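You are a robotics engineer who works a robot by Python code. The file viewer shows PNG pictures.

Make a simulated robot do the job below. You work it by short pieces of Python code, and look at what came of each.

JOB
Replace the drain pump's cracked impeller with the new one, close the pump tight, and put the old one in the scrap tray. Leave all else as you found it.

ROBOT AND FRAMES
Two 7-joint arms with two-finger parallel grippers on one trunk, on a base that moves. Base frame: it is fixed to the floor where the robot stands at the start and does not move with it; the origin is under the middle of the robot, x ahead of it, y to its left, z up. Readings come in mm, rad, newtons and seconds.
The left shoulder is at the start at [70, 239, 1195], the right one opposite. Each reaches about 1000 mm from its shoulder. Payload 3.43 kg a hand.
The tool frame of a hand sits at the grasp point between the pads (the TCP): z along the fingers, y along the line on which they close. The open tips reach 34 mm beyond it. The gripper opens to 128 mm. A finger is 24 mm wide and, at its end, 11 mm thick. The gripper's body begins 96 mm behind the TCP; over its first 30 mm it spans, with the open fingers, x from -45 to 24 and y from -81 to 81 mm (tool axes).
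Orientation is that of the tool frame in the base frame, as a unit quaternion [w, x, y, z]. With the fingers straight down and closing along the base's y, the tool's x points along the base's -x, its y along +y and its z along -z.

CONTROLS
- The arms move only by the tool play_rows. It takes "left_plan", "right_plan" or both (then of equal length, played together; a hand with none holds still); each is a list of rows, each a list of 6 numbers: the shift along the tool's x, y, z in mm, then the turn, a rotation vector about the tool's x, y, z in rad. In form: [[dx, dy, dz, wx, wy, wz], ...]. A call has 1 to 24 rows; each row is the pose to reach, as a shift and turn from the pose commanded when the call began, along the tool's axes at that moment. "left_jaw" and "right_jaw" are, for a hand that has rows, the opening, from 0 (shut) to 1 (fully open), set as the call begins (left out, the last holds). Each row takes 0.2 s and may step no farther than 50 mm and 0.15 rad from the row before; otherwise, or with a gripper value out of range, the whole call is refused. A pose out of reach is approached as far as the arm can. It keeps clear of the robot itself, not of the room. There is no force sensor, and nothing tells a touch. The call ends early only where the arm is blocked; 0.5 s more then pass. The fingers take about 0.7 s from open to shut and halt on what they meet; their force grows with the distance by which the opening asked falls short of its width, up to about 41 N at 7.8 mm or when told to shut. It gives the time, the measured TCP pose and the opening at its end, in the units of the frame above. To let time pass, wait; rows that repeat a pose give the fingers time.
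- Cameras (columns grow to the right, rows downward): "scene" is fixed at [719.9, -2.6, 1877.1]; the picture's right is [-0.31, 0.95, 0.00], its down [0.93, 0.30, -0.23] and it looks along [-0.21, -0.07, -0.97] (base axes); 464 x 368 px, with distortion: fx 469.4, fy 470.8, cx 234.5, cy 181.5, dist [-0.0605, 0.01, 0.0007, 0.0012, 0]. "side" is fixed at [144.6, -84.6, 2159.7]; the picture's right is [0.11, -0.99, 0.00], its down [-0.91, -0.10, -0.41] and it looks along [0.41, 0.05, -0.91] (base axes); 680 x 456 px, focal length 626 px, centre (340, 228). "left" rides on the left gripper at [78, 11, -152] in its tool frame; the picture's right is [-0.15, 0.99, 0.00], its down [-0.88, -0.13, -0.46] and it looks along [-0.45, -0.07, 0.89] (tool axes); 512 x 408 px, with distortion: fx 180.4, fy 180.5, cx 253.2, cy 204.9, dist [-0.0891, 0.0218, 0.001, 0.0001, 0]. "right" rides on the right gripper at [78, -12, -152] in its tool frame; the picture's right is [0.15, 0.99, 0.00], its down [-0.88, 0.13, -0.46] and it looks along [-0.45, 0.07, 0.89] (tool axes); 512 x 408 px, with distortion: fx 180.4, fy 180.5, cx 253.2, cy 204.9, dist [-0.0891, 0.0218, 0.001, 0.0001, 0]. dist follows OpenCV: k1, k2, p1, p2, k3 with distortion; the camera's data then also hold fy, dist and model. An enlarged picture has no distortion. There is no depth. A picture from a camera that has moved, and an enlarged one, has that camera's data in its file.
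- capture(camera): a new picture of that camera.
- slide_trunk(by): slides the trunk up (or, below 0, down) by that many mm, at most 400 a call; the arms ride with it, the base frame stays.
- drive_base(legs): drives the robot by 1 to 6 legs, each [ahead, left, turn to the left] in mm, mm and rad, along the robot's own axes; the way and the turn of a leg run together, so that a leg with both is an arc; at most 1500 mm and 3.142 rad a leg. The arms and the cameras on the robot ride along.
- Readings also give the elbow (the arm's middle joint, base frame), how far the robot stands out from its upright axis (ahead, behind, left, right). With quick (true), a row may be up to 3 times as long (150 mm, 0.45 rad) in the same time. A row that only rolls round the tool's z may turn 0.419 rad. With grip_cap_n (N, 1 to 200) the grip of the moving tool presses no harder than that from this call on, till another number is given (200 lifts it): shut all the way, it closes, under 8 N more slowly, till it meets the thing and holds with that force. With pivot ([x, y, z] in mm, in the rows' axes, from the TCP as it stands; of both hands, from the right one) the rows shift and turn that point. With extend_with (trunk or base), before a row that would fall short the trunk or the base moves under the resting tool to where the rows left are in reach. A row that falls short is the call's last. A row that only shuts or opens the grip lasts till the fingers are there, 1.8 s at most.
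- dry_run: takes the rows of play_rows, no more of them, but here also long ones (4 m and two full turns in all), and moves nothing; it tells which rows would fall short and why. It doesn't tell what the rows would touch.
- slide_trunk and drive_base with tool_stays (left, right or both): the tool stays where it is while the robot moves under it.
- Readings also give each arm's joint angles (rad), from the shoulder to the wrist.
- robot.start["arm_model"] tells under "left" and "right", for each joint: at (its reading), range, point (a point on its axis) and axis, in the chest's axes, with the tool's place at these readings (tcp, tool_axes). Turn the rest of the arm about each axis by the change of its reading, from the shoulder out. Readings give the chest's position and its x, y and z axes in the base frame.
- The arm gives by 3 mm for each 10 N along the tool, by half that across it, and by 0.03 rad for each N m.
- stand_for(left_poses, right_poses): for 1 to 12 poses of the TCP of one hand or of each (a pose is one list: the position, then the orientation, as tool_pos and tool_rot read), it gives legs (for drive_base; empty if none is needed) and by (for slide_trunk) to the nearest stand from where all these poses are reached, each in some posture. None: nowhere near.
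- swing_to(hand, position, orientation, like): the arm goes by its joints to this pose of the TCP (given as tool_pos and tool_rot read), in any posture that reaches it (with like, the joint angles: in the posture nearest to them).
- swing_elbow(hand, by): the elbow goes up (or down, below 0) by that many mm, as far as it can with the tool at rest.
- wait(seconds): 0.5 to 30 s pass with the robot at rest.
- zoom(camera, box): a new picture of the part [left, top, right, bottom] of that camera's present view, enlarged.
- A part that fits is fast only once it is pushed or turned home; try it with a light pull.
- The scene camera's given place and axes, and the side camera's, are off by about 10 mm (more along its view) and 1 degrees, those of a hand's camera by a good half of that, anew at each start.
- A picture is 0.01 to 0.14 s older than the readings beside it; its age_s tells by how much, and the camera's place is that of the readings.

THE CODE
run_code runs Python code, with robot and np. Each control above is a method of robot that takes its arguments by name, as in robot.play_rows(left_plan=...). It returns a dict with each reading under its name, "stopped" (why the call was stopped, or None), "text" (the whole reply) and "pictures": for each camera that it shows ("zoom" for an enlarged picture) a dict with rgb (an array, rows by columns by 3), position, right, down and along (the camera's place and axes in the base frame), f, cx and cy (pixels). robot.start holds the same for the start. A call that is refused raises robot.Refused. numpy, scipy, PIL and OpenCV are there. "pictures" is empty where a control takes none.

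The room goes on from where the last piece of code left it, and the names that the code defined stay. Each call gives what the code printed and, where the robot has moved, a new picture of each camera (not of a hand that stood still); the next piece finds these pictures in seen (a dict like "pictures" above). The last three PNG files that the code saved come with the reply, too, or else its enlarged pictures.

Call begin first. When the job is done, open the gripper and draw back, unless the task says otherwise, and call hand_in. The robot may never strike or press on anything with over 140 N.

Request:
begin()

```text
The code runs in /workdir/runs/start0.
t: 0.0
left_tool_pos: [604.4, 217.2, 1270.0]
left_tool_rot: [-0.001, -0.001, 1.0, -0.001]
left_finger_gap: 127.9
left_joint angles: [1.997, 0.59, -1.386, 1.466, -1.236, 2.011, -2.155]
left_elbow: [408.8, 451.5, 1356.6]
right_tool_pos: [438.9, -284.5, 1249.4]
right_tool_rot: [-0.001, -0.001, 1.0, 0.0]
right_finger_gap: 127.8
right_joint angles: [2.023, 0.918, -1.265, 2.021, -0.988, 2.009, -1.861]
right_elbow: [324.7, -563.8, 1328.7]
trunk travel left (down, up): [-675.0, 265.0]
robot x, y, heading: [2.0, 3.1, -0.001]
stands out: [661.0, 299.0, 531.0, 640.0]
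chest position: [5.7, -0.2, 1196.2]
chest axes: [[1.0, 0.0, -0.0039], [0.0, 1.0, 0.0004], [0.0039, -0.0004, 1.0]]
at 0 s; pictures: scene, right, left, side
```

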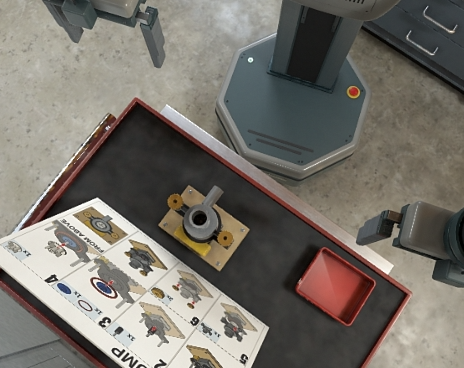

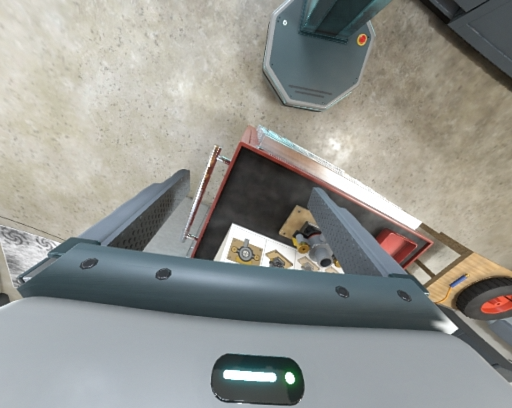

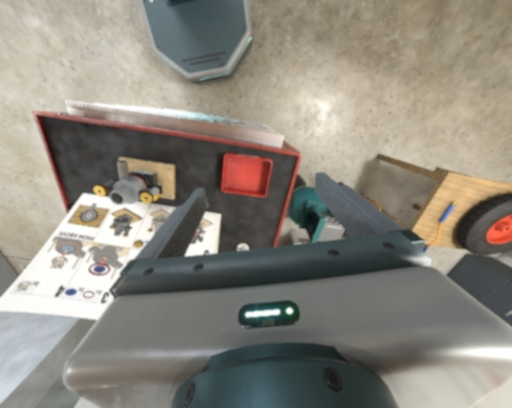

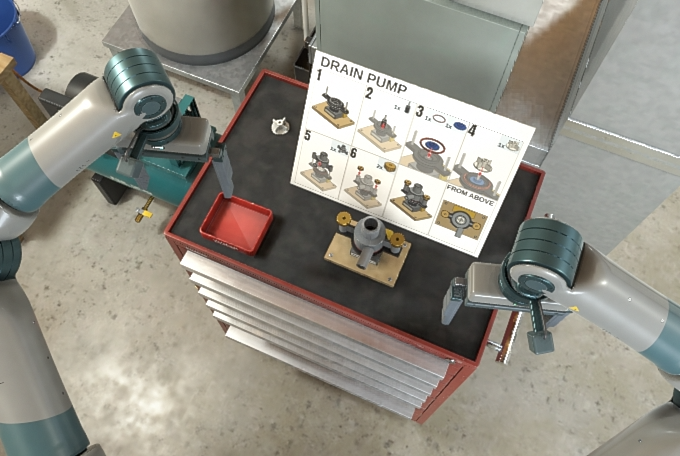

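```python
from PIL import Image
import cv2
def save(p,name):
    Image.fromarray(p['rgb'] if isinstance(p,dict) else p).save(name)
def Z(cam,box,name):
    r=robot.zoom(camera=cam,box=box)
    p=r['pictures']['zoom']
    save(p,name); print(name,p['rgb'].shape,{k:v for k,v in p.items() if k!='rgb'})
    return p
z1=Z('side',[285,45,415,175],'a.png')
z2=Z('side',[395,80,545,210],'b.png')
z3=Z('side',[285,130,495,260],'c.png')
print(robot.start.keys())
print(robot.start['arm_model'])
```

```text
a.png (456, 680, 3) {'position': array([ 144.6,  -84.6, 2159.7]), 'right': array([ 0.1117, -0.9937,  0.    ]), 'down': array([-0.9074, -0.102 , -0.4077]), 'along': array([ 0.4052,  0.0455, -0.9131]), 'f': 2197.3, 'cx': 304.9, 'cy': 641.9, 'age_s': 0.07}
b.png (456, 680, 3) {'position': array([ 144.6,  -84.6, 2159.7]), 'right': array([ 0.1117, -0.9937,  0.    ]), 'down': array([-0.9074, -0.102 , -0.4077]), 'along': array([ 0.4052,  0.0455, -0.9131]), 'f': 2197.3, 'cx': -116.0, 'cy': 519.1, 'age_s': 0.07}
c.png (456, 680, 3) {'position': array([ 144.6,  -84.6, 2159.7]), 'right': array([ 0.1117, -0.9937,  0.    ]), 'down': array([-0.9074, -0.102 , -0.4077]), 'along': array([ 0.4052,  0.0455, -0.9131]), 'f': 2028.4, 'cx': 178.1, 'cy': 334.9, 'age_s': 0.07}
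dict_keys(['stopped', 'text', 't', 'left_tool_pos', 'left_tool_rot', 'left_finger_gap', 'left_joint angles', 'left_elbow', 'right_tool_pos', 'right_tool_rot', 'right_finger_gap', 'right_joint angles', 'right_elbow', 'trunk travel left (down, up)', 'robot x, y, heading', 'stands out', 'chest position', 'chest axes', 'pictures', 'arm_model'])
{'left': {'at': [1.99631, 0.58992, -1.38527, 1.46608, -1.23517, 2.01062, -2.15531], 'range': [[-1.15192, 2.96706], [-0.40143, 2.56563], [-2.56563, 2.56563], [0.03491, 2.51327], [-2.86234, 2.86234], [-2.00713, 2.00713], [-3.00197, 3.00197]], 'point': [[65.3, 163.8, 0.6], [65.3, 239.9, 0.5], [162.4, 311.5, 44.9], [402.7, 451.7, 161.5], [479.4, 391.3, 217.7], [593.1, 218.8, 316.0], [593.5, 218.7, 261.0]], 'axis': [[0.0, -1.0, 0.0004], [-0.4163, 0.0004, 0.9092], [-0.7556, -0.5565, -0.3457], [0.5024, -0.1536, -0.8509], [-0.4971, 0.7539, -0.4296], [0.8334, 0.5526, 0.0053], [-0.0068, 0.0006, 1.0]], 'slides': [False, False, False, False, False, False, False], 'tcp': [594.8, 218.6, 80.0], 'tool_axes': [[-1.0, -0.0009, -0.0068], [-0.0009, 1.0, -0.0006], [0.0068, -0.0006, -1.0]]}, 'right': {'at': [2.02266, 0.91839, -1.26571, 2.02196, -0.98768, 2.0094, -1.86052], 'range': [[-1.15192, 2.96706], [-0.40143, 2.56563], [-2.56563, 2.56563], [0.03491, 2.51327], [-2.86234, 2.86234], [-2.00713, 2.00713], [-3.00197, 3.00197]], 'point': [[65.3, -162.8, 0.7], [65.3, -238.9, 0.7], [135.4, -341.1, 35.1], [316.8, -560.4, 135.0], [368.1, -482.0, 197.3], [426.7, -283.4, 294.9], [427.1, -283.5, 239.9]], 'axis': [[0.0, -1.0, 0.0004], [0.4401, -0.0004, -0.898], [0.5451, -0.7945, 0.2675], [-0.6341, -0.1821, 0.7515], [0.2558, 0.8677, 0.4261], [-0.9583, 0.2858, -0.0066], [0.0068, -0.0003, -1.0]], 'slides': [False, False, False, False, False, False, False], 'tcp': [428.3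, -283.5, 58.9], 'tool_axes': [[-1.0, 0.0, -0.0068], [0.0, 1.0, -0.0003], [0.0068, -0.0003, -1.0]]}}
at 0 s; pictures: a.png, b.png, c.png
```

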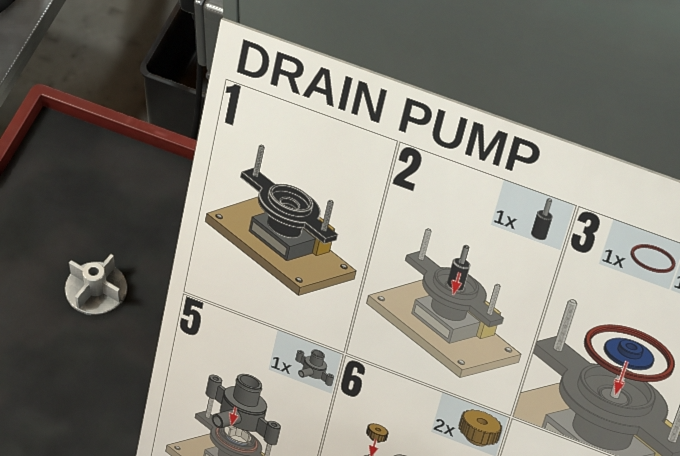

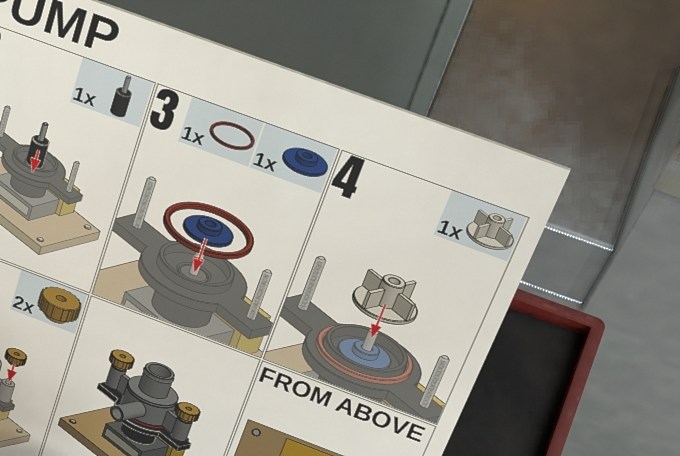

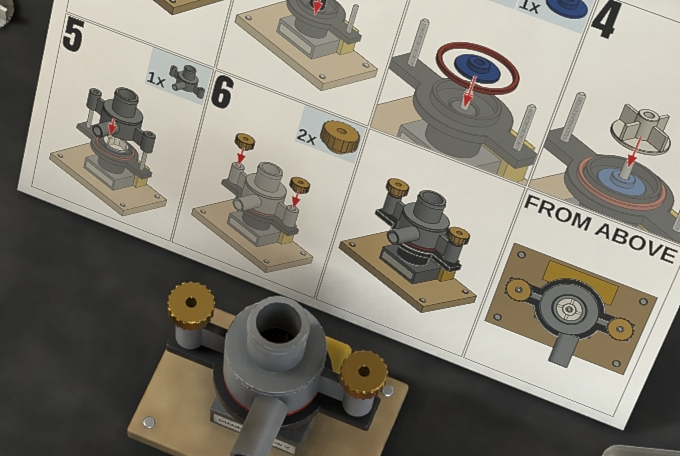

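```python
z1=Z('side',[315,200,425,295],'a.png')
z2=Z('scene',[155,175,265,280],'b.png')
z3=Z('side',[255,105,305,145],'c.png')
```

```text
a.png (456, 680, 3) {'position': array([ 144.6,  -84.6, 2159.7]), 'right': array([ 0.1117, -0.9937,  0.    ]), 'down': array([-0.9074, -0.102 , -0.4077]), 'along': array([ 0.4052,  0.0455, -0.9131]), 'f': 3006.8, 'cx': 196.0, 'cy': 134.4, 'age_s': 0.07}
b.png (374, 464, 3) {'position': array([ 719.9,   -2.6, 1877.1]), 'right': array([-0.313 ,  0.9498,  0.    ]), 'down': array([ 0.9252,  0.3049, -0.2257]), 'along': array([-0.2144, -0.0706, -0.9742]), 'f': 1669.3, 'cx': 319.7, 'cy': 22.9, 'age_s': 0.097}
c.png (456, 680, 3) {'position': array([ 144.6,  -84.6, 2159.7]), 'right': array([ 0.1117, -0.9937,  0.    ]), 'down': array([-0.9074, -0.102 , -0.4077]), 'along': array([ 0.4052,  0.0455, -0.9131]), 'f': 7141.2, 'cx': 1024.0, 'cy': 1402.2, 'age_s': 0.07}
at 0 s; pictures: a.png, b.png, c.png
```

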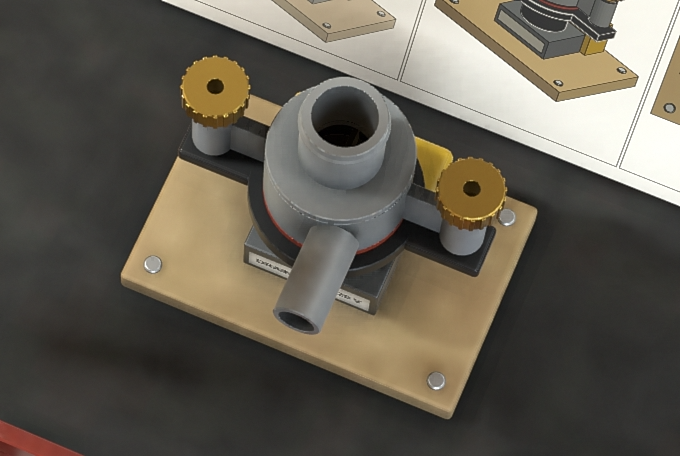

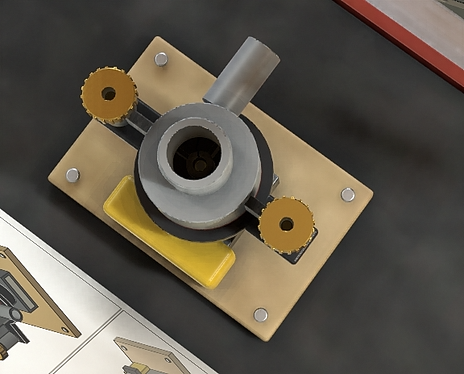

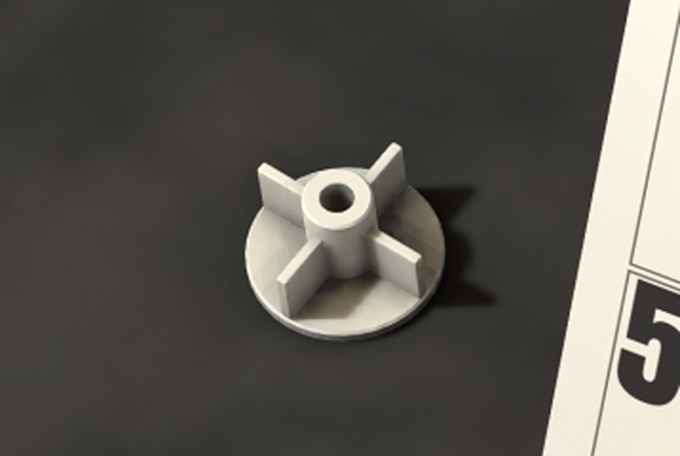

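```python
z4=Z('side',[450,130,530,205],'a.png')
z5=Z('side',[425,180,505,255],'b.png')
z6=Z('side',[290,125,390,210],'c.png')
```

```text
a.png (456, 680, 3) {'position': array([ 144.6,  -84.6, 2159.7]), 'right': array([ 0.1117, -0.9937,  0.    ]), 'down': array([-0.9074, -0.102 , -0.4077]), 'along': array([ 0.4052,  0.0455, -0.9131]), 'f': 3808.7, 'cx': -572.0, 'cy': 595.8, 'age_s': 0.07}
b.png (456, 680, 3) {'position': array([ 144.6,  -84.6, 2159.7]), 'right': array([ 0.1117, -0.9937,  0.    ]), 'down': array([-0.9074, -0.102 , -0.4077]), 'along': array([ 0.4052,  0.0455, -0.9131]), 'f': 3808.7, 'cx': -420.0, 'cy': 291.8, 'age_s': 0.07}
c.png (456, 680, 3) {'position': array([ 144.6,  -84.6, 2159.7]), 'right': array([ 0.1117, -0.9937,  0.    ]), 'down': array([-0.9074, -0.102 , -0.4077]), 'along': array([ 0.4052,  0.0455, -0.9131]), 'f': 3360.6, 'cx': 340.0, 'cy': 552.6, 'age_s': 0.07}
at 0 s; pictures: a.png, b.png, c.png
```

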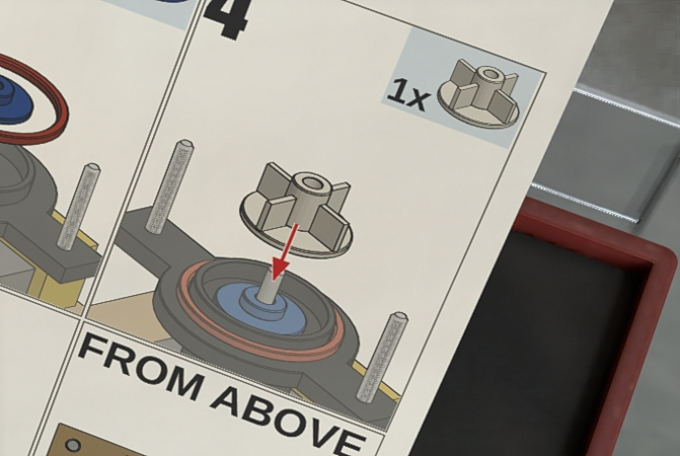

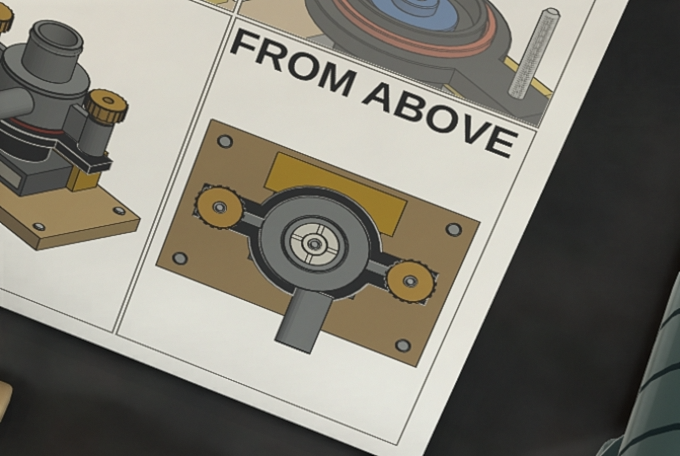

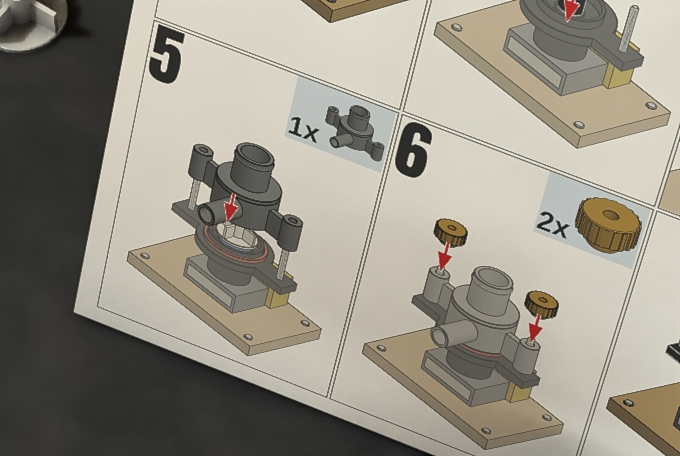

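```python
from scipy.spatial.transform import Rotation as Rot
np.set_printoptions(precision=2,suppress=True,linewidth=150)
def ray(p,u,v):
    if p.get('dist') is not None and np.any(p['dist']):
        K=np.array([[p['f'],0,p['cx']],[0,p.get('fy',p['f']),p['cy']],[0,0,1]])
        x,y=cv2.undistortPoints(np.array([[[u,v]]],float),K,np.array(p['dist'],float))[0,0]
    else:
        x=(u-p['cx'])/p['f'];y=(v-p['cy'])/p['f']
    d=np.array(p['along'])+x*np.array(p['right'])+y*np.array(p['down'])
    return np.array(p['position'],float),d/np.linalg.norm(d)
def tri(*rays):
    A=np.zeros((3,3));b=np.zeros(3)
    for o,d in rays:
        M=np.eye(3)-np.outer(d,d);A+=M;b+=M@o
    X=np.linalg.solve(A,b)
    return X,[round(float(np.linalg.norm(np.cross(X-o,d))),2) for o,d in rays]
def onz(r,z):
    o,d=r;return o+d*(z-o[2])/d[2]
def proj(p,X):
    d=np.array(X)-p['position'];z=d@p['along']
    return np.array([p['cx']+p['f']*(d@p['right'])/z,p['cy']+p['f']*(d@p['down'])/z])
for n,a,b in [('nutL',(215,87),(286,224)),('nutR',(471,188),(109,94)),('inlet',(344,114),(196,153)),('sFL',(153,264),(348,195)),('sFR',(436,381),(161,59)),('sBR',(507,217),(72,175))]:
    print(n,*tri(ray(z1,*a),ray(z2,*b)))
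print({k:{kk:vv for kk,vv in v.items() if kk!='rgb'} for k,v in robot.start['pictures'].items()})
S=robot.start['pictures']
for n,a,b in [('cartFL',(165,236),(411,292)),('cartFR',(477,366),(137,97)),('sheetBR',(477,257),(101,197))]:
    print(n,*tri(ray(S['side'],*a),ray(S['scene'],*b)))
```

```text
nutL [ 642.89  -40.37 1086.26] [4.18, 4.18]
nutR [ 610.58 -142.32 1087.3 ] [2.8, 2.8]
inlet [ 626.98  -90.62 1107.8 ] [2.94, 2.94]
sFL [607.37 -18.91 979.91] [4.49, 4.49]
sFR [ 568.54 -140.47  980.81] [3.42, 3.42]
sBR [ 644.06 -164.29  983.81] [3.35, 3.35]
{'scene': {'position': array([ 719.9,   -2.6, 1877.1]), 'right': array([-0.31,  0.95,  0.  ]), 'down': array([ 0.93,  0.3 , -0.23]), 'along': array([-0.21, -0.07, -0.97]), 'f': 469.4, 'cx': 234.5, 'cy': 181.5, 'fy': 470.8, 'dist': array([-0.06,  0.01,  0.  ,  0.  ,  0.  ]), 'model': 'radial', 'age_s': 0.097}, 'right': {'position': array([ 360.2, -296.2, 1401.8]), 'right': array([-0.15,  0.99,  0.  ]), 'down': array([0.88, 0.13, 0.45]), 'along': array([ 0.45,  0.07, -0.89]), 'f': 180.4, 'cx': 253.2, 'cy': 204.9, 'fy': 180.5, 'dist': array([-0.09,  0.02,  0.  ,  0.  ,  0.  ]), 'model': 'radial', 'age_s': 0.03}, 'left': {'position': array([ 527.1,  228.9, 1421.8]), 'right': array([ 0.15,  0.99, -0.  ]), 'down': array([ 0.88, -0.13,  0.45]), 'along': array([ 0.45, -0.07, -0.89]), 'f': 180.4, 'cx': 253.2, 'cy': 204.9, 'fy': 180.5, 'dist': array([-0.09,  0.02,  0.  ,  0.  ,  0.  ]), 'model': 'radial', 'age_s': 0.03}, 'side': {'position': array([ 144.6,  -84.6, 2159.7]), 'right': array([ 0.11, -0.99,  0.  ]), 'down': array([-0.91, -0.1 , -0.41]), 'along': array([ 0.41,  0.05, -0.91]), 'f': 626.4, 'cx': 340.0, 'cy': 228.0, 'age_s': 0.07}}
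cartFL [617.79 328.92 958.24] [7.1, 7.1]
cartFR [ 415.44 -314.11  978.05] [0.59, 0.59]
sheetBR [ 634.16 -306.75  981.65] [1.05, 1.05]
at 0 s; pictures: none, as the robot has not moved
```

```python
sd=S['side']; sc=S['scene']
from scipy.optimize import least_squares
BL,e=tri(ray(sd,291,183),ray(sc,269,328));print('BL',BL,e)
BR,e=tri(ray(sd,477,257),ray(sc,101,197));print('BR',BR,e)
u=(BL-BR)/np.linalg.norm(BL-BR)
for nm,px,B in [('TL',(315,50),BL),('TR',(535,126),BR)]:
    o,d=ray(sd,*px); print(nm,[ (onz((o,d),z).round(0),round((onz((o,d),z)-B)@u)) for z in (1100,1150,1200,1250,1300)])
print('imp',onz(ray(z3,336,196),990))
for px in [(219,193),(273,210),(255,253),(199,233)]: print('tray',onz(ray(sd,*px),1000))
for px in [(262,70),(545,168)]: print('cart',onz(ray(sd,*px),975))
def q2R(q): return Rot.from_quat([q[1],q[2],q[3],q[0]]).as_matrix()
def R2q(R):
    x,y,z,w=Rot.from_matrix(R).as_quat(); return [float(w),float(x),float(y),float(z)]
last=robot.start
print(last['right_tool_pos'],last['right_tool_rot'],last['text'])
```

```text
BL [764.13  84.91 974.44] [5.57, 5.57]
BR [ 634.16 -306.75  981.65] [1.05, 1.05]
TL [(array([1020.,   67., 1100.]), 61), (array([ 979.,   60., 1150.]), 41), (array([ 937.,   53., 1200.]), 20), (array([ 896.,   46., 1250.]), -1), (array([ 855.,   38., 1300.]), -21)]
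TR [(array([ 880., -394., 1100.]), -7), (array([ 845., -379., 1150.]), -5), (array([ 811., -365., 1200.]), -3), (array([ 776., -350., 1250.]), -1), (array([ 741., -336., 1300.]), 1)]
imp [903.45 134.95 990.  ]
tray [ 710.34  232.12 1000.  ]
tray [ 684.1   114.46 1000.  ]
tray [ 586.12  135.36 1000.  ]
tray [ 616.42  255.03 1000.  ]
cart [1051.36  200.46  975.  ]
cart [ 861.17 -450.47  975.  ]
[438.9, -284.5, 1249.4] [-0.001, -0.001, 1.0, 0.0] t: 0.0
left_tool_pos: [604.4, 217.2, 1270.0]
left_tool_rot: [-0.001, -0.001, 1.0, -0.001]
left_finger_gap: 127.9
left_joint angles: [1.997, 0.59, -1.386, 1.466, -1.236, 2.011, -2.155]
left_elbow: [408.8, 451.5, 1356.6]
right_tool_pos: [438.9, -284.5, 1249.4]
right_tool_rot: [-0.001, -0.001, 1.0, 0.0]
right_finger_gap: 127.8
right_joint angles: [2.023, 0.918, -1.265, 2.021, -0.988, 2.009, -1.861]
right_elbow: [324.7, -563.8, 1328.7]
trunk travel left (down, up): [-675.0, 265.0]
robot x, y, heading: [2.0, 3.1, -0.001]
stands out: [661.0, 299.0, 531.0, 640.0]
chest position: [5.7, -0.2, 1196.2]
chest axes: [[1.0, 0.0, -0.0039], [0.0, 1.0, 0.0004], [0.0039, -0.0004, 1.0]]
at 0 s; pictures: none, as the robot has not moved
```

```python
R0=np.diag([-1.,1,-1])
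def Ry(deg,tilt=0):
    return Rot.from_euler('z',deg,degrees=True).as_matrix()@Rot.from_euler('y',tilt,degrees=True).as_matrix()@R0
def pose(h,r=None):
    r=r or last
    return np.array(r[h+'_tool_pos'],float),q2R(r[h+'_tool_rot'])
def yaw(R):
    return np.degrees(np.arctan2(-R[0,1],R[1,1]))
def stat(h):
    p,R=pose(h)
    print(h,'t',last['t'],'pos',p,'yaw %.1f'%yaw(R),'z',np.round(R[:,2]*1000),'gap',last[h+'_finger_gap'],'q',np.array(last[h+'_joint angles']),'stop',last['stopped'])
def upd(r):
    global last
    last=r
    if r.get('stopped'): print('STOPPED',r['stopped'])
    return r
def mkrows(p0,Ra,p1,Rb,step=40,rstep=0.13):
    d=Ra.T@(np.array(p1,float)-p0); w=Rot.from_matrix(Ra.T@Rb).as_rotvec()
    n=int(max(1,np.ceil(np.linalg.norm(d)/step),np.ceil(np.linalg.norm(w)/rstep)))
    return d,w,n
def move(h,p1,Rb=None,step=40,rstep=0.13,jaw=None,**kw):
    while True:
        p0,Ra=pose(h)
        if Rb is None: Rb=Ra
        d,w,n=mkrows(p0,Ra,p1,Rb,step,rstep)
        m=min(n,24)
        rows=[[float(x) for x in np.r_[d,w]*(i+1)/n] for i in range(m)]
        a={h+'_plan':rows}
        if jaw is not None: a[h+'_jaw']=jaw
        r=upd(robot.play_rows(**a,**kw))
        if m==n or r['stopped']: return r
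upd(robot.slide_trunk(by=180)); stat('right'); stat('left')
r=move('right',[600,-82,1220],Ry(-17.6)); stat('right'); print(r['text']); print(r['pictures'].keys())
```

```text
right t 2.8 pos [ 438.9 -286.  1429.3] yaw 0.1 z [   -2.     2. -1000.] gap 127.8 q [ 2.02  0.92 -1.26  2.02 -0.99  2.01 -1.86] stop None
left t 2.8 pos [ 605.4  217.8 1449.7] yaw 0.1 z [   -2.    -2. -1000.] gap 127.9 q [ 2.    0.59 -1.38  1.47 -1.24  2.01 -2.15] stop None
right t 6.0 pos [ 598.8  -80.7 1221. ] yaw -17.6 z [   -1.    -4. -1000.] gap 127.8 q [ 1.8   0.44 -1.67  1.72 -1.37  1.54 -1.57] stop None
t: 6.0
left_tool_pos: [605.0, 219.1, 1450.1]
left_tool_rot: [-0.001, 0.0, 1.0, -0.001]
left_finger_gap: 127.9
left_joint angles: [1.997, 0.592, -1.382, 1.47, -1.234, 2.012, -2.152]
left_elbow: [409.1, 451.7, 1536.6]
right_tool_pos: [598.8, -80.7, 1221.0]
right_tool_rot: [0.0, 0.153, 0.988, -0.002]
right_finger_gap: 127.8
right_joint angles: [1.803, 0.438, -1.674, 1.721, -1.368, 1.539, -1.569]
right_elbow: [461.2, -394.2, 1463.7]
right joints allow a turn about the tool's z of: [4.887, -1.396]
trunk travel left (down, up): [-855.0, 85.0]
robot x, y, heading: [2.0, 3.1, -0.001]
stands out: [662.0, 299.0, 533.0, 461.0]
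chest position: [6.4, 1.3, 1374.5]
chest axes: [[1.0, 0.0001, -0.0045], [-0.0001, 1.0, -0.0004], [0.0045, 0.0004, 1.0]]
dict_keys([])
at 6 s; pictures: scene, right, left, side
```

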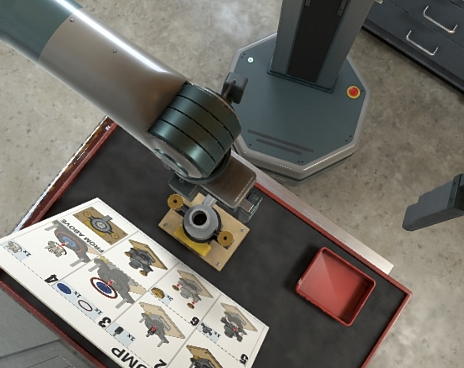

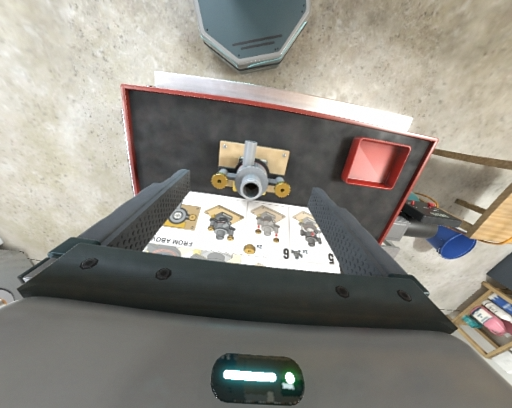

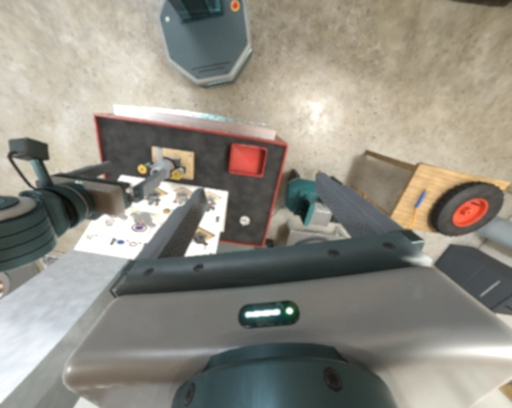

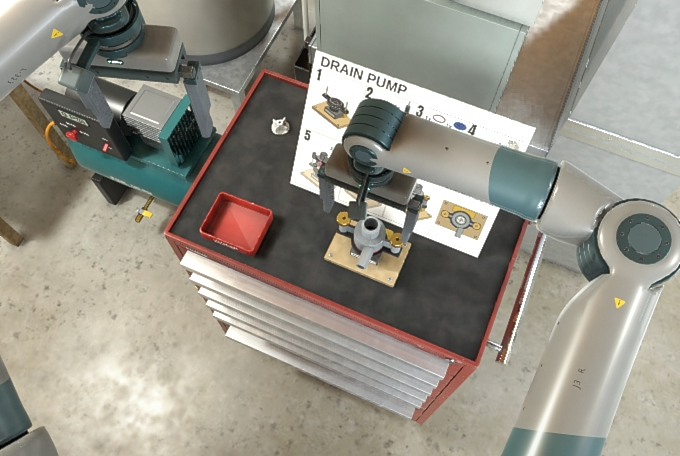

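```python
def projd(p,X):
    d=np.array(X,float)-p['position'];z=d@p['along'];x=d@p['right']/z;y=d@p['down']/z
    if p.get('dist') is not None:
        k1,k2,p1,p2,k3=p['dist'];r2=x*x+y*y;s=1+k1*r2+k2*r2*r2
        x,y=x*s+2*p1*x*y+p2*(r2+2*x*x),y*s+p1*(r2+2*y*y)+2*p2*x*y
    return np.array([p['cx']+p['f']*x,p['cy']+p.get('fy',p['f'])*y])
def look(h,X,half=60,name=None,cam=None):
    cam=cam or h
    r=robot.capture(camera=cam); full=r['pictures'][cam]
    u,v=projd(full,X); H,W=full['rgb'].shape[:2]
    hw=half*W/H
    u=np.clip(u,hw,W-hw);v=np.clip(v,half,H-half)
    r=robot.zoom(camera=cam,box=[int(round(u-hw)),int(round(v-half)),int(round(u+hw)),int(round(v+half))])
    p=dict(r['pictures']['zoom'])
    if h+'_tool_pos' in r: p['tp'],p['tR']=pose(h,r)
    else: p['tp'],p['tR']=pose(h)
    p['hand']=h;p['cam']=cam
    if name: save(p,name)
    return p
def mosaic(ps,name,cols=2):
    ims=[p['rgb'] if isinstance(p,dict) else p for p in ps]
    H=max(i.shape[0] for i in ims);W=max(i.shape[1] for i in ims)
    rows=(len(ims)+cols-1)//cols
    M=np.zeros((rows*H,cols*W,3),np.uint8)
    for k,i in enumerate(ims): M[k//cols*H:k//cols*H+i.shape[0],k%cols*W:k%cols*W+i.shape[1]]=i
    save(M,name)
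PC=np.array([627,-91,1060.])
V=[]
V.append(look('right',PC,45))
for y in (-17.6,45,-80):
    move('right',[620,-89,1170],Ry(y)); stat('right')
    V.append(look('right',PC,55))
mosaic(V,'a.png')
for p in V: print({k:v for k,v in p.items() if k not in('rgb','tR')},p['rgb'].shape)
```

```text
right t 7.0 pos [ 620.7  -89.8 1170.5] yaw -17.9 z [    3.     4. -1000.] gap 127.8 q [ 1.72  0.45 -1.7   1.68 -1.45  1.48 -1.61] stop None
right t 9.3 pos [ 620.7  -87.7 1170.8] yaw 45.3 z [   -2.    -1. -1000.] gap 127.8 q [ 1.7   0.44 -1.66  1.67 -1.46  1.53 -2.71] stop None
right t 13.3 pos [ 619.6  -90.6 1169. ] yaw -80.0 z [    4.    -1. -1000.] gap 127.8 q [ 1.76  0.44 -1.75  1.68 -1.42  1.45 -0.53] stop None
{'position': array([ 522.6,  -67.2, 1372.3]), 'right': array([ 0.16,  0.99, -0.01]), 'down': array([ 0.88, -0.14,  0.46]), 'along': array([ 0.45, -0.08, -0.89]), 'f': 799.2, 'cx': 268.4, 'cy': 322.9, 'age_s': 0.053, 'tp': array([ 598.8,  -80.7, 1221. ]), 'hand': 'right', 'cam': 'right'} (410, 512, 3)
{'position': array([ 541.5,  -76.9, 1323.2]), 'right': array([0.16, 0.99, 0.  ]), 'down': array([ 0.88, -0.15,  0.46]), 'along': array([ 0.45, -0.07, -0.89]), 'f': 647.9, 'cx': 256.7, 'cy': 312.9, 'age_s': 0.052, 'tp': array([ 620.7,  -89.8, 1170.5]), 'hand': 'right', 'cam': 'right'} (410, 512, 3)
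{'position': array([ 573.1, -151.2, 1323.1]), 'right': array([-0.81,  0.59,  0.  ]), 'down': array([0.53, 0.72, 0.45]), 'along': array([ 0.27,  0.37, -0.89]), 'f': 646.6, 'cx': 279.6, 'cy': 324.4, 'age_s': 0.034, 'tp': array([ 620.7,  -87.7, 1170.8]), 'hand': 'right', 'cam': 'right'} (410, 512, 3)
{'position': array([ 593.3,  -14. , 1322.3]), 'right': array([0.95, 0.31, 0.  ]), 'down': array([ 0.28, -0.84,  0.46]), 'along': array([ 0.15, -0.43, -0.89]), 'f': 647.1, 'cx': 237.8, 'cy': 320.6, 'age_s': 0.031, 'tp': array([ 619.6,  -90.6, 1169. ]), 'hand': 'right', 'cam': 'right'} (410, 512, 3)
at 13 s; pictures: scene, right, side, a.png
```

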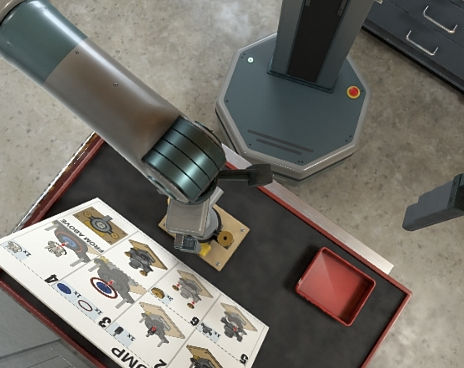

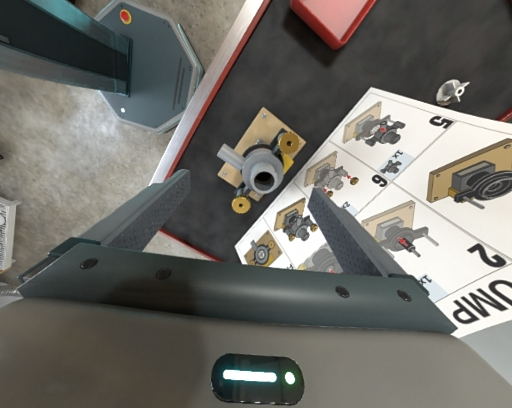

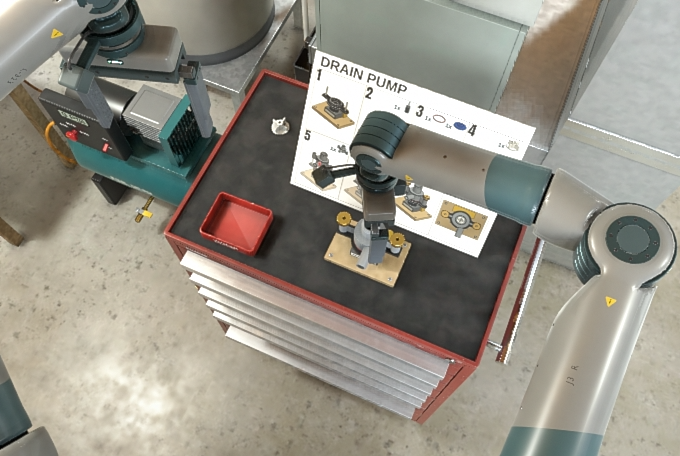

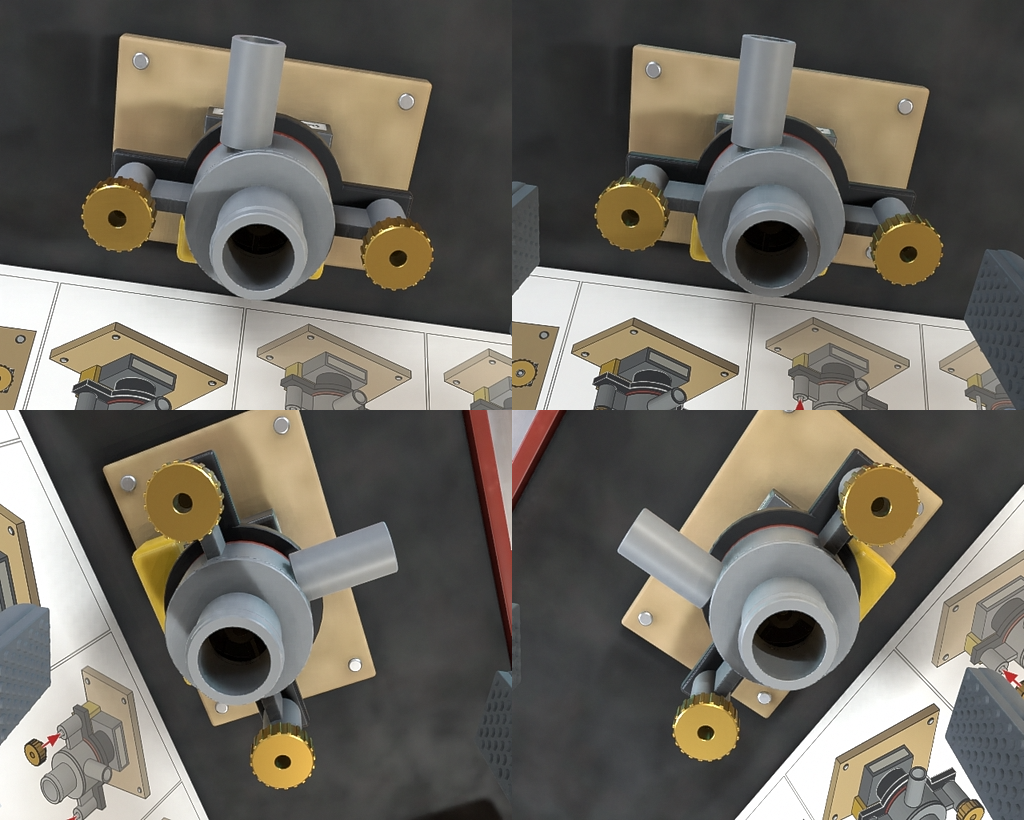

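```python
for y in (-140,-200):
    move('right',[620,-89,1170],Ry(y)); stat('right')
    V.append(look('right',PC,58))
move('right',[620,-89,1170],Ry(-100))
move('right',[600,-84,1165],Ry(-17.6))
move('right',[560,-70,1130],Ry(-17.6,-25)); stat('right')
V.append(look('right',PC,58))
move('right',[540,-64,1110],Ry(-17.6,-40)); stat('right')
V.append(look('right',PC,58))
mosaic(V[4:],'a.png')
```

```text
right t 15.7 pos [ 620.   -87.5 1171.4] yaw -139.9 z [   -5.    -4. -1000.] gap 127.8 q [ 1.8   0.42 -1.82  1.67 -1.38  1.41  0.5 ] stop None
right t 18.0 pos [ 619.4  -89.3 1168.2] yaw 159.9 z [   -5.     7. -1000.] gap 127.8 q [ 1.84  0.42 -1.89  1.67 -1.34  1.34  1.54] stop None
right t 26.6 pos [ 560.3  -69.5 1130.5] yaw -17.9 z [ 407. -135. -903.] gap 127.8 q [ 1.74  0.37 -1.86  2.12 -1.94  1.51 -1.04] stop None
right t 27.6 pos [ 539.4  -64.5 1109.6] yaw -17.4 z [ 613. -191. -766.] gap 127.8 q [ 1.72  0.25 -1.99  2.25 -2.21  1.68 -0.76] stop None
at 28 s; pictures: scene, right, side, a.png
```

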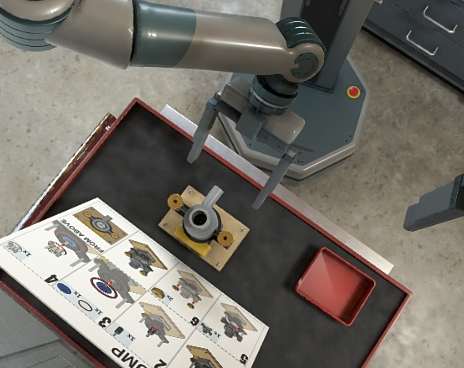

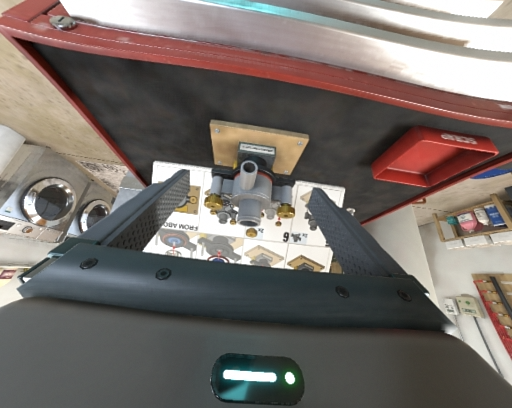

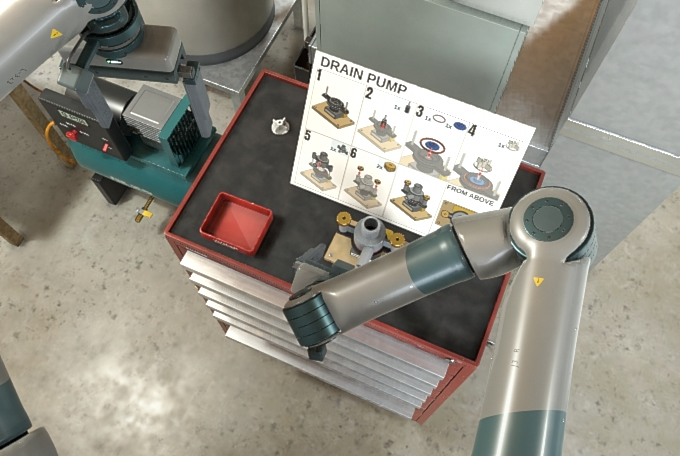

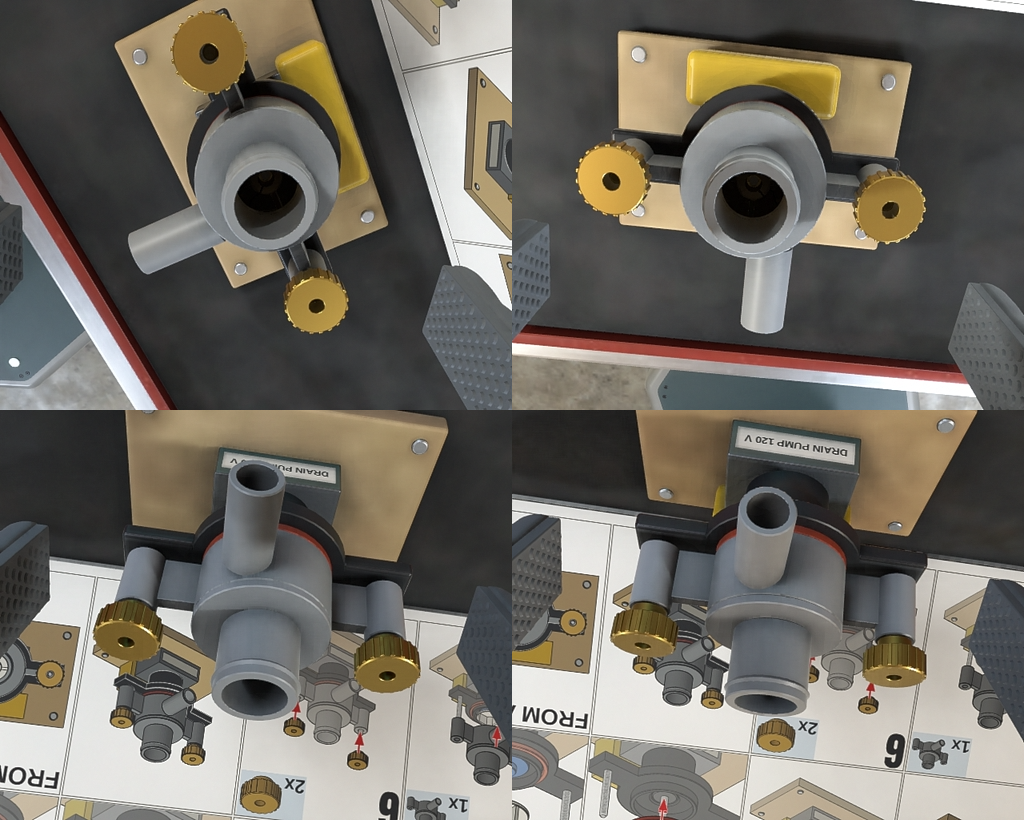

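```python
obs=[dict(nutR=(117,218),nutL=(398,258),sFR=(140,61),sFL=(407,101),inlet=(258,255)),
dict(nutR=(630,217),nutL=(907,254),sFR=(653,70),sFL=(905,106),inlet=(765,253)),
dict(nutR=(182,502),nutL=(283,761),sFR=(281,425),sBR=(128,483),sFL=(355,665),sBL=(222,708),inlet=(235,657)),
dict(nutL=(881,505),nutR=(704,733),sFR=(645,619),sBR=(765,698),inlet=(789,648)),
dict(nutL=(208,53),nutR=(316,306),sFL=(139,57),sFR=(240,269),sBR=(367,216),inlet=(270,203)),
dict(nutL=(611,181),nutR=(890,210),sBL=(639,55),sBR=(888,82),sFL=(639,211),sFR=(860,233),inlet=(756,210)),
dict(nutR=(125,641),nutL=(387,672),sFL=(420,447),inlet=(256,695)),
dict(nutR=(642,645),nutL=(894,677),sFL=(945,425),sBR=(666,494),sBL=(895,526),inlet=(766,702))]
obs=[{k:(u%512,v%410) for k,(u,v) in o.items()} for o in obs]
names=['nutR','nutL','inlet','sFR','sFL','sBR','sBL']
def camR(p): return np.c_[p['right'],p['down'],p['along']]
def fixcam(p,c,e=np.zeros(6)):
    Rc=camR(p); q=dict(p)
    pos=p['position']+Rc@c[:3]; R=Rc@Rot.from_rotvec(c[3:6]).as_matrix()
    E=Rot.from_rotvec(e[3:]).as_matrix()
    if 'tp' in p: pos=p['tp']+E@(pos-p['tp'])+e[:3]; R=E@R
    q['position']=pos;q['right'],q['down'],q['along']=R.T
    return q
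X0=np.array([tri(*[ray(V[i],*o[n]) for i,o in enumerate(obs) if n in o])[0] for n in names])
def res(x):
    c=x[:6];P=x[6:6+3*len(names)].reshape(-1,3);E=x[6+3*len(names):].reshape(-1,6);r=[c[:3]/5,c[3:]/0.01]
    for i,o in enumerate(obs):
        q=fixcam(V[i],c,E[i]); r+= [E[i,:3]/0.4,E[i,3:]/0.002]
        for n,uv in o.items(): r.append((proj(q,P[names.index(n)])-uv)/0.8)
    return np.concatenate(r)
sol=least_squares(res,np.r_[np.zeros(6),X0.ravel(),np.zeros(6*len(obs))],x_scale='jac')
x=sol.x;CAL={'right':x[:6]};P=dict(zip(names,x[6:27].reshape(-1,3)))
cov=np.linalg.inv(sol.jac.T@sol.jac);sg=np.sqrt(np.diag(cov))
print('cal',x[:3],x[3:6]*1000,sg[:3],sg[3:6]*1000,'cost',2*sol.cost,len(sol.fun)-len(x))
for i,n in enumerate(names):print(n,P[n],X0[i],sg[6+3*i:9+3*i])
print(x[27:].reshape(-1,6)*[1,1,1,1000,1000,1000])
print(np.linalg.norm(P['nutL']-P['nutR']),np.degrees(np.arctan2(*(P['nutL']-P['nutR'])[:2])))
```

```text
cal [2.08 5.17 7.65] [ 9.78 -2.63  6.19] [0.55 1.16 3.3 ] [1.99 2.56 3.76] cost 150.15741263275368 69
nutR [ 618.94 -140.83 1080.02] [ 618.72 -143.81 1074.84] [0.33 0.58 1.21]
nutL [ 652.41  -36.86 1079.78] [ 653.31  -34.9  1074.46] [0.46 0.61 1.19]
inlet [ 635.47  -89.52 1098.45] [ 635.87  -89.99 1093.55] [0.28 0.23 1.36]
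sFR [ 577.5  -137.93  972.92] [ 575.17 -141.55  958.04] [0.56 0.64 1.54]
sFL [616.75 -14.9  973.63] [616.4  -13.09 965.44] [0.45 0.85 1.04]
sBR [ 654.77 -162.63  972.85] [ 656.86 -164.97  965.91] [0.62 0.88 1.18]
sBL [693.96 -39.24 973.21] [697.25 -38.21 967.64] [0.95 0.73 1.21]
[[-0.25  0.1   0.09  1.45  0.83 -0.22]
 [ 0.31  0.83 -0.01 -0.87 -1.58  0.46]
 [-0.11 -0.12 -0.12 -0.76  0.92 -0.93]
 [ 0.22  0.03 -0.5   0.23 -1.24  0.42]
 [-1.22 -0.47  0.48  0.72  2.09 -0.29]
 [ 0.96  0.01  0.04 -0.15 -0.67  0.38]
 [ 0.22 -0.12  0.45  0.7  -0.9   0.12]
 [-0.13 -0.26 -0.44 -0.69  1.16 -0.68]]
109.21914653467027 17.845603445993312
at 28 s; pictures: none, as the robot has not moved
```

```python
E=x[27:].reshape(-1,6)
for i,o in enumerate(obs):
    q=fixcam(V[i],x[:6],E[i]); print(i,{n:tuple((proj(q,P[n])-uv).round(1)) for n,uv in o.items()})
move('right',[560,-70,1170],Ry(-17.6,-20))
move('right',[560,-200,1170],Ry(-17.6)); stat('right')
def jaw(h,mm,n=3,**kw):
    return upd(robot.play_rows(**{h+'_plan':[[0,0,0,0,0,0]]*n,h+'_jaw':float(np.clip(mm/128,0,1))},**kw))
def tcp_pt(h,v):
    p,R=pose(h);return p+R@np.array(v,float)
F=[]
F.append(look('right',tcp_pt('right',[0,0,20]),75))
for g in (60,30,0):
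    jaw('right',g); stat('right'); F.append(look('right',tcp_pt('right',[0,0,20]),45))
def mark(p,pts,c=None,col=(255,0,0)):
    q=fixcam(p,CAL[p['cam']] if c is None else c) if p['cam'] in CAL else p
    im=p['rgb'].copy()
    for X in pts:
        u,v=proj(q,X); cv2.drawMarker(im,(int(round(u)),int(round(v))),col,cv2.MARKER_CROSS,7,1)
    return im
mosaic([mark(p,[p['tp']+p['tR']@np.array([sx*12,sy*g/2,z]) for sx in(-1,1) for sy in (-1,1) for z in (34,0)]) for p,g in zip(F,(128,60,30,0))],'a.png')
```

```text
0 {'nutR': (np.float64(-0.4), np.float64(-0.3)), 'nutL': (np.float64(1.4), np.float64(-0.5)), 'sFR': (np.float64(0.5), np.float64(-0.3)), 'sFL': (np.float64(-0.1), np.float64(0.2)), 'inlet': (np.float64(-1.1), np.float64(0.6))}
1 {'nutR': (np.float64(-1.1), np.float64(0.0)), 'nutL': (np.float64(-0.3), np.float64(-0.4)), 'sFR': (np.float64(-0.1), np.float64(0.2)), 'sFL': (np.float64(-0.7), np.float64(0.8)), 'inlet': (np.float64(3.2), np.float64(-0.1))}
2 {'nutR': (np.float64(1.0), np.float64(-0.6)), 'nutL': (np.float64(-0.1), np.float64(-0.3)), 'sFR': (np.float64(0.3), np.float64(0.2)), 'sBR': (np.float64(-0.2), np.float64(0.4)), 'sFL': (np.float64(0.1), np.float64(-0.4)), 'sBL': (np.float64(-0.2), np.float64(-0.6)), 'inlet': (np.float64(-0.9), np.float64(0.8))}
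3 {'nutL': (np.float64(-0.4), np.float64(1.6)), 'nutR': (np.float64(1.8), np.float64(-0.3)), 'sFR': (np.float64(0.5), np.float64(0.0)), 'sBR': (np.float64(-0.2), np.float64(-0.1)), 'inlet': (np.float64(-1.1), np.float64(-1.6))}
4 {'nutL': (np.float64(-0.1), np.float64(-0.5)), 'nutR': (np.float64(-0.1), np.float64(-0.1)), 'sFL': (np.float64(-0.6), np.float64(-0.2)), 'sFR': (np.float64(-0.2), np.float64(-0.2)), 'sBR': (np.float64(0.2), np.float64(-0.2)), 'inlet': (np.float64(-0.3), np.float64(2.8))}
5 {'nutL': (np.float64(1.0), np.float64(0.0)), 'nutR': (np.float64(1.4), np.float64(0.3)), 'sBL': (np.float64(-0.6), np.float64(0.1)), 'sBR': (np.float64(0.0), np.float64(0.2)), 'sFL': (np.float64(-1.2), np.float64(0.2)), 'sFR': (np.float64(1.3), np.float64(0.2)), 'inlet': (np.float64(-2.2), np.float64(-2.0))}
6 {'nutR': (np.float64(1.3), np.float64(0.1)), 'nutL': (np.float64(1.1), np.float64(1.8)), 'sFL': (np.float64(-0.4), np.float64(-0.8)), 'inlet': (np.float64(-2.2), np.float64(-0.3))}
7 {'nutR': (np.float64(0.7), np.float64(0.3)), 'nutL': (np.float64(0.5), np.float64(-1.2)), 'sFL': (np.float64(-0.0), np.float64(0.4)), 'sBR': (np.float64(-0.4), np.float64(-0.1)), 'sBL': (np.float64(-0.0), np.float64(0.1)), 'inlet': (np.float64(-1.3), np.float64(-0.3))}
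right t 30.2 pos [ 558.5 -199.3 1169.4] yaw -17.8 z [    1.     6. -1000.] gap 127.8 q [ 1.77  0.73 -1.75  1.96 -1.45  1.46 -1.62] stop None
right t 31.3 pos [ 558.5 -199.9 1169.1] yaw -17.7 z [   -1.     8. -1000.] gap 60.0 q [ 1.77  0.73 -1.75  1.96 -1.45  1.47 -1.62] stop None
right t 32.3 pos [ 558.6 -199.4 1169.2] yaw -17.7 z [   -3.     9. -1000.] gap 29.9 q [ 1.77  0.73 -1.75  1.96 -1.45  1.47 -1.62] stop None
right t 33.3 pos [ 559.  -199.9 1169.2] yaw -17.7 z [   -3.     9. -1000.] gap 0.0 q [ 1.77  0.73 -1.75  1.96 -1.45  1.47 -1.63] stop None
at 33 s; pictures: scene, right, side, a.png
```

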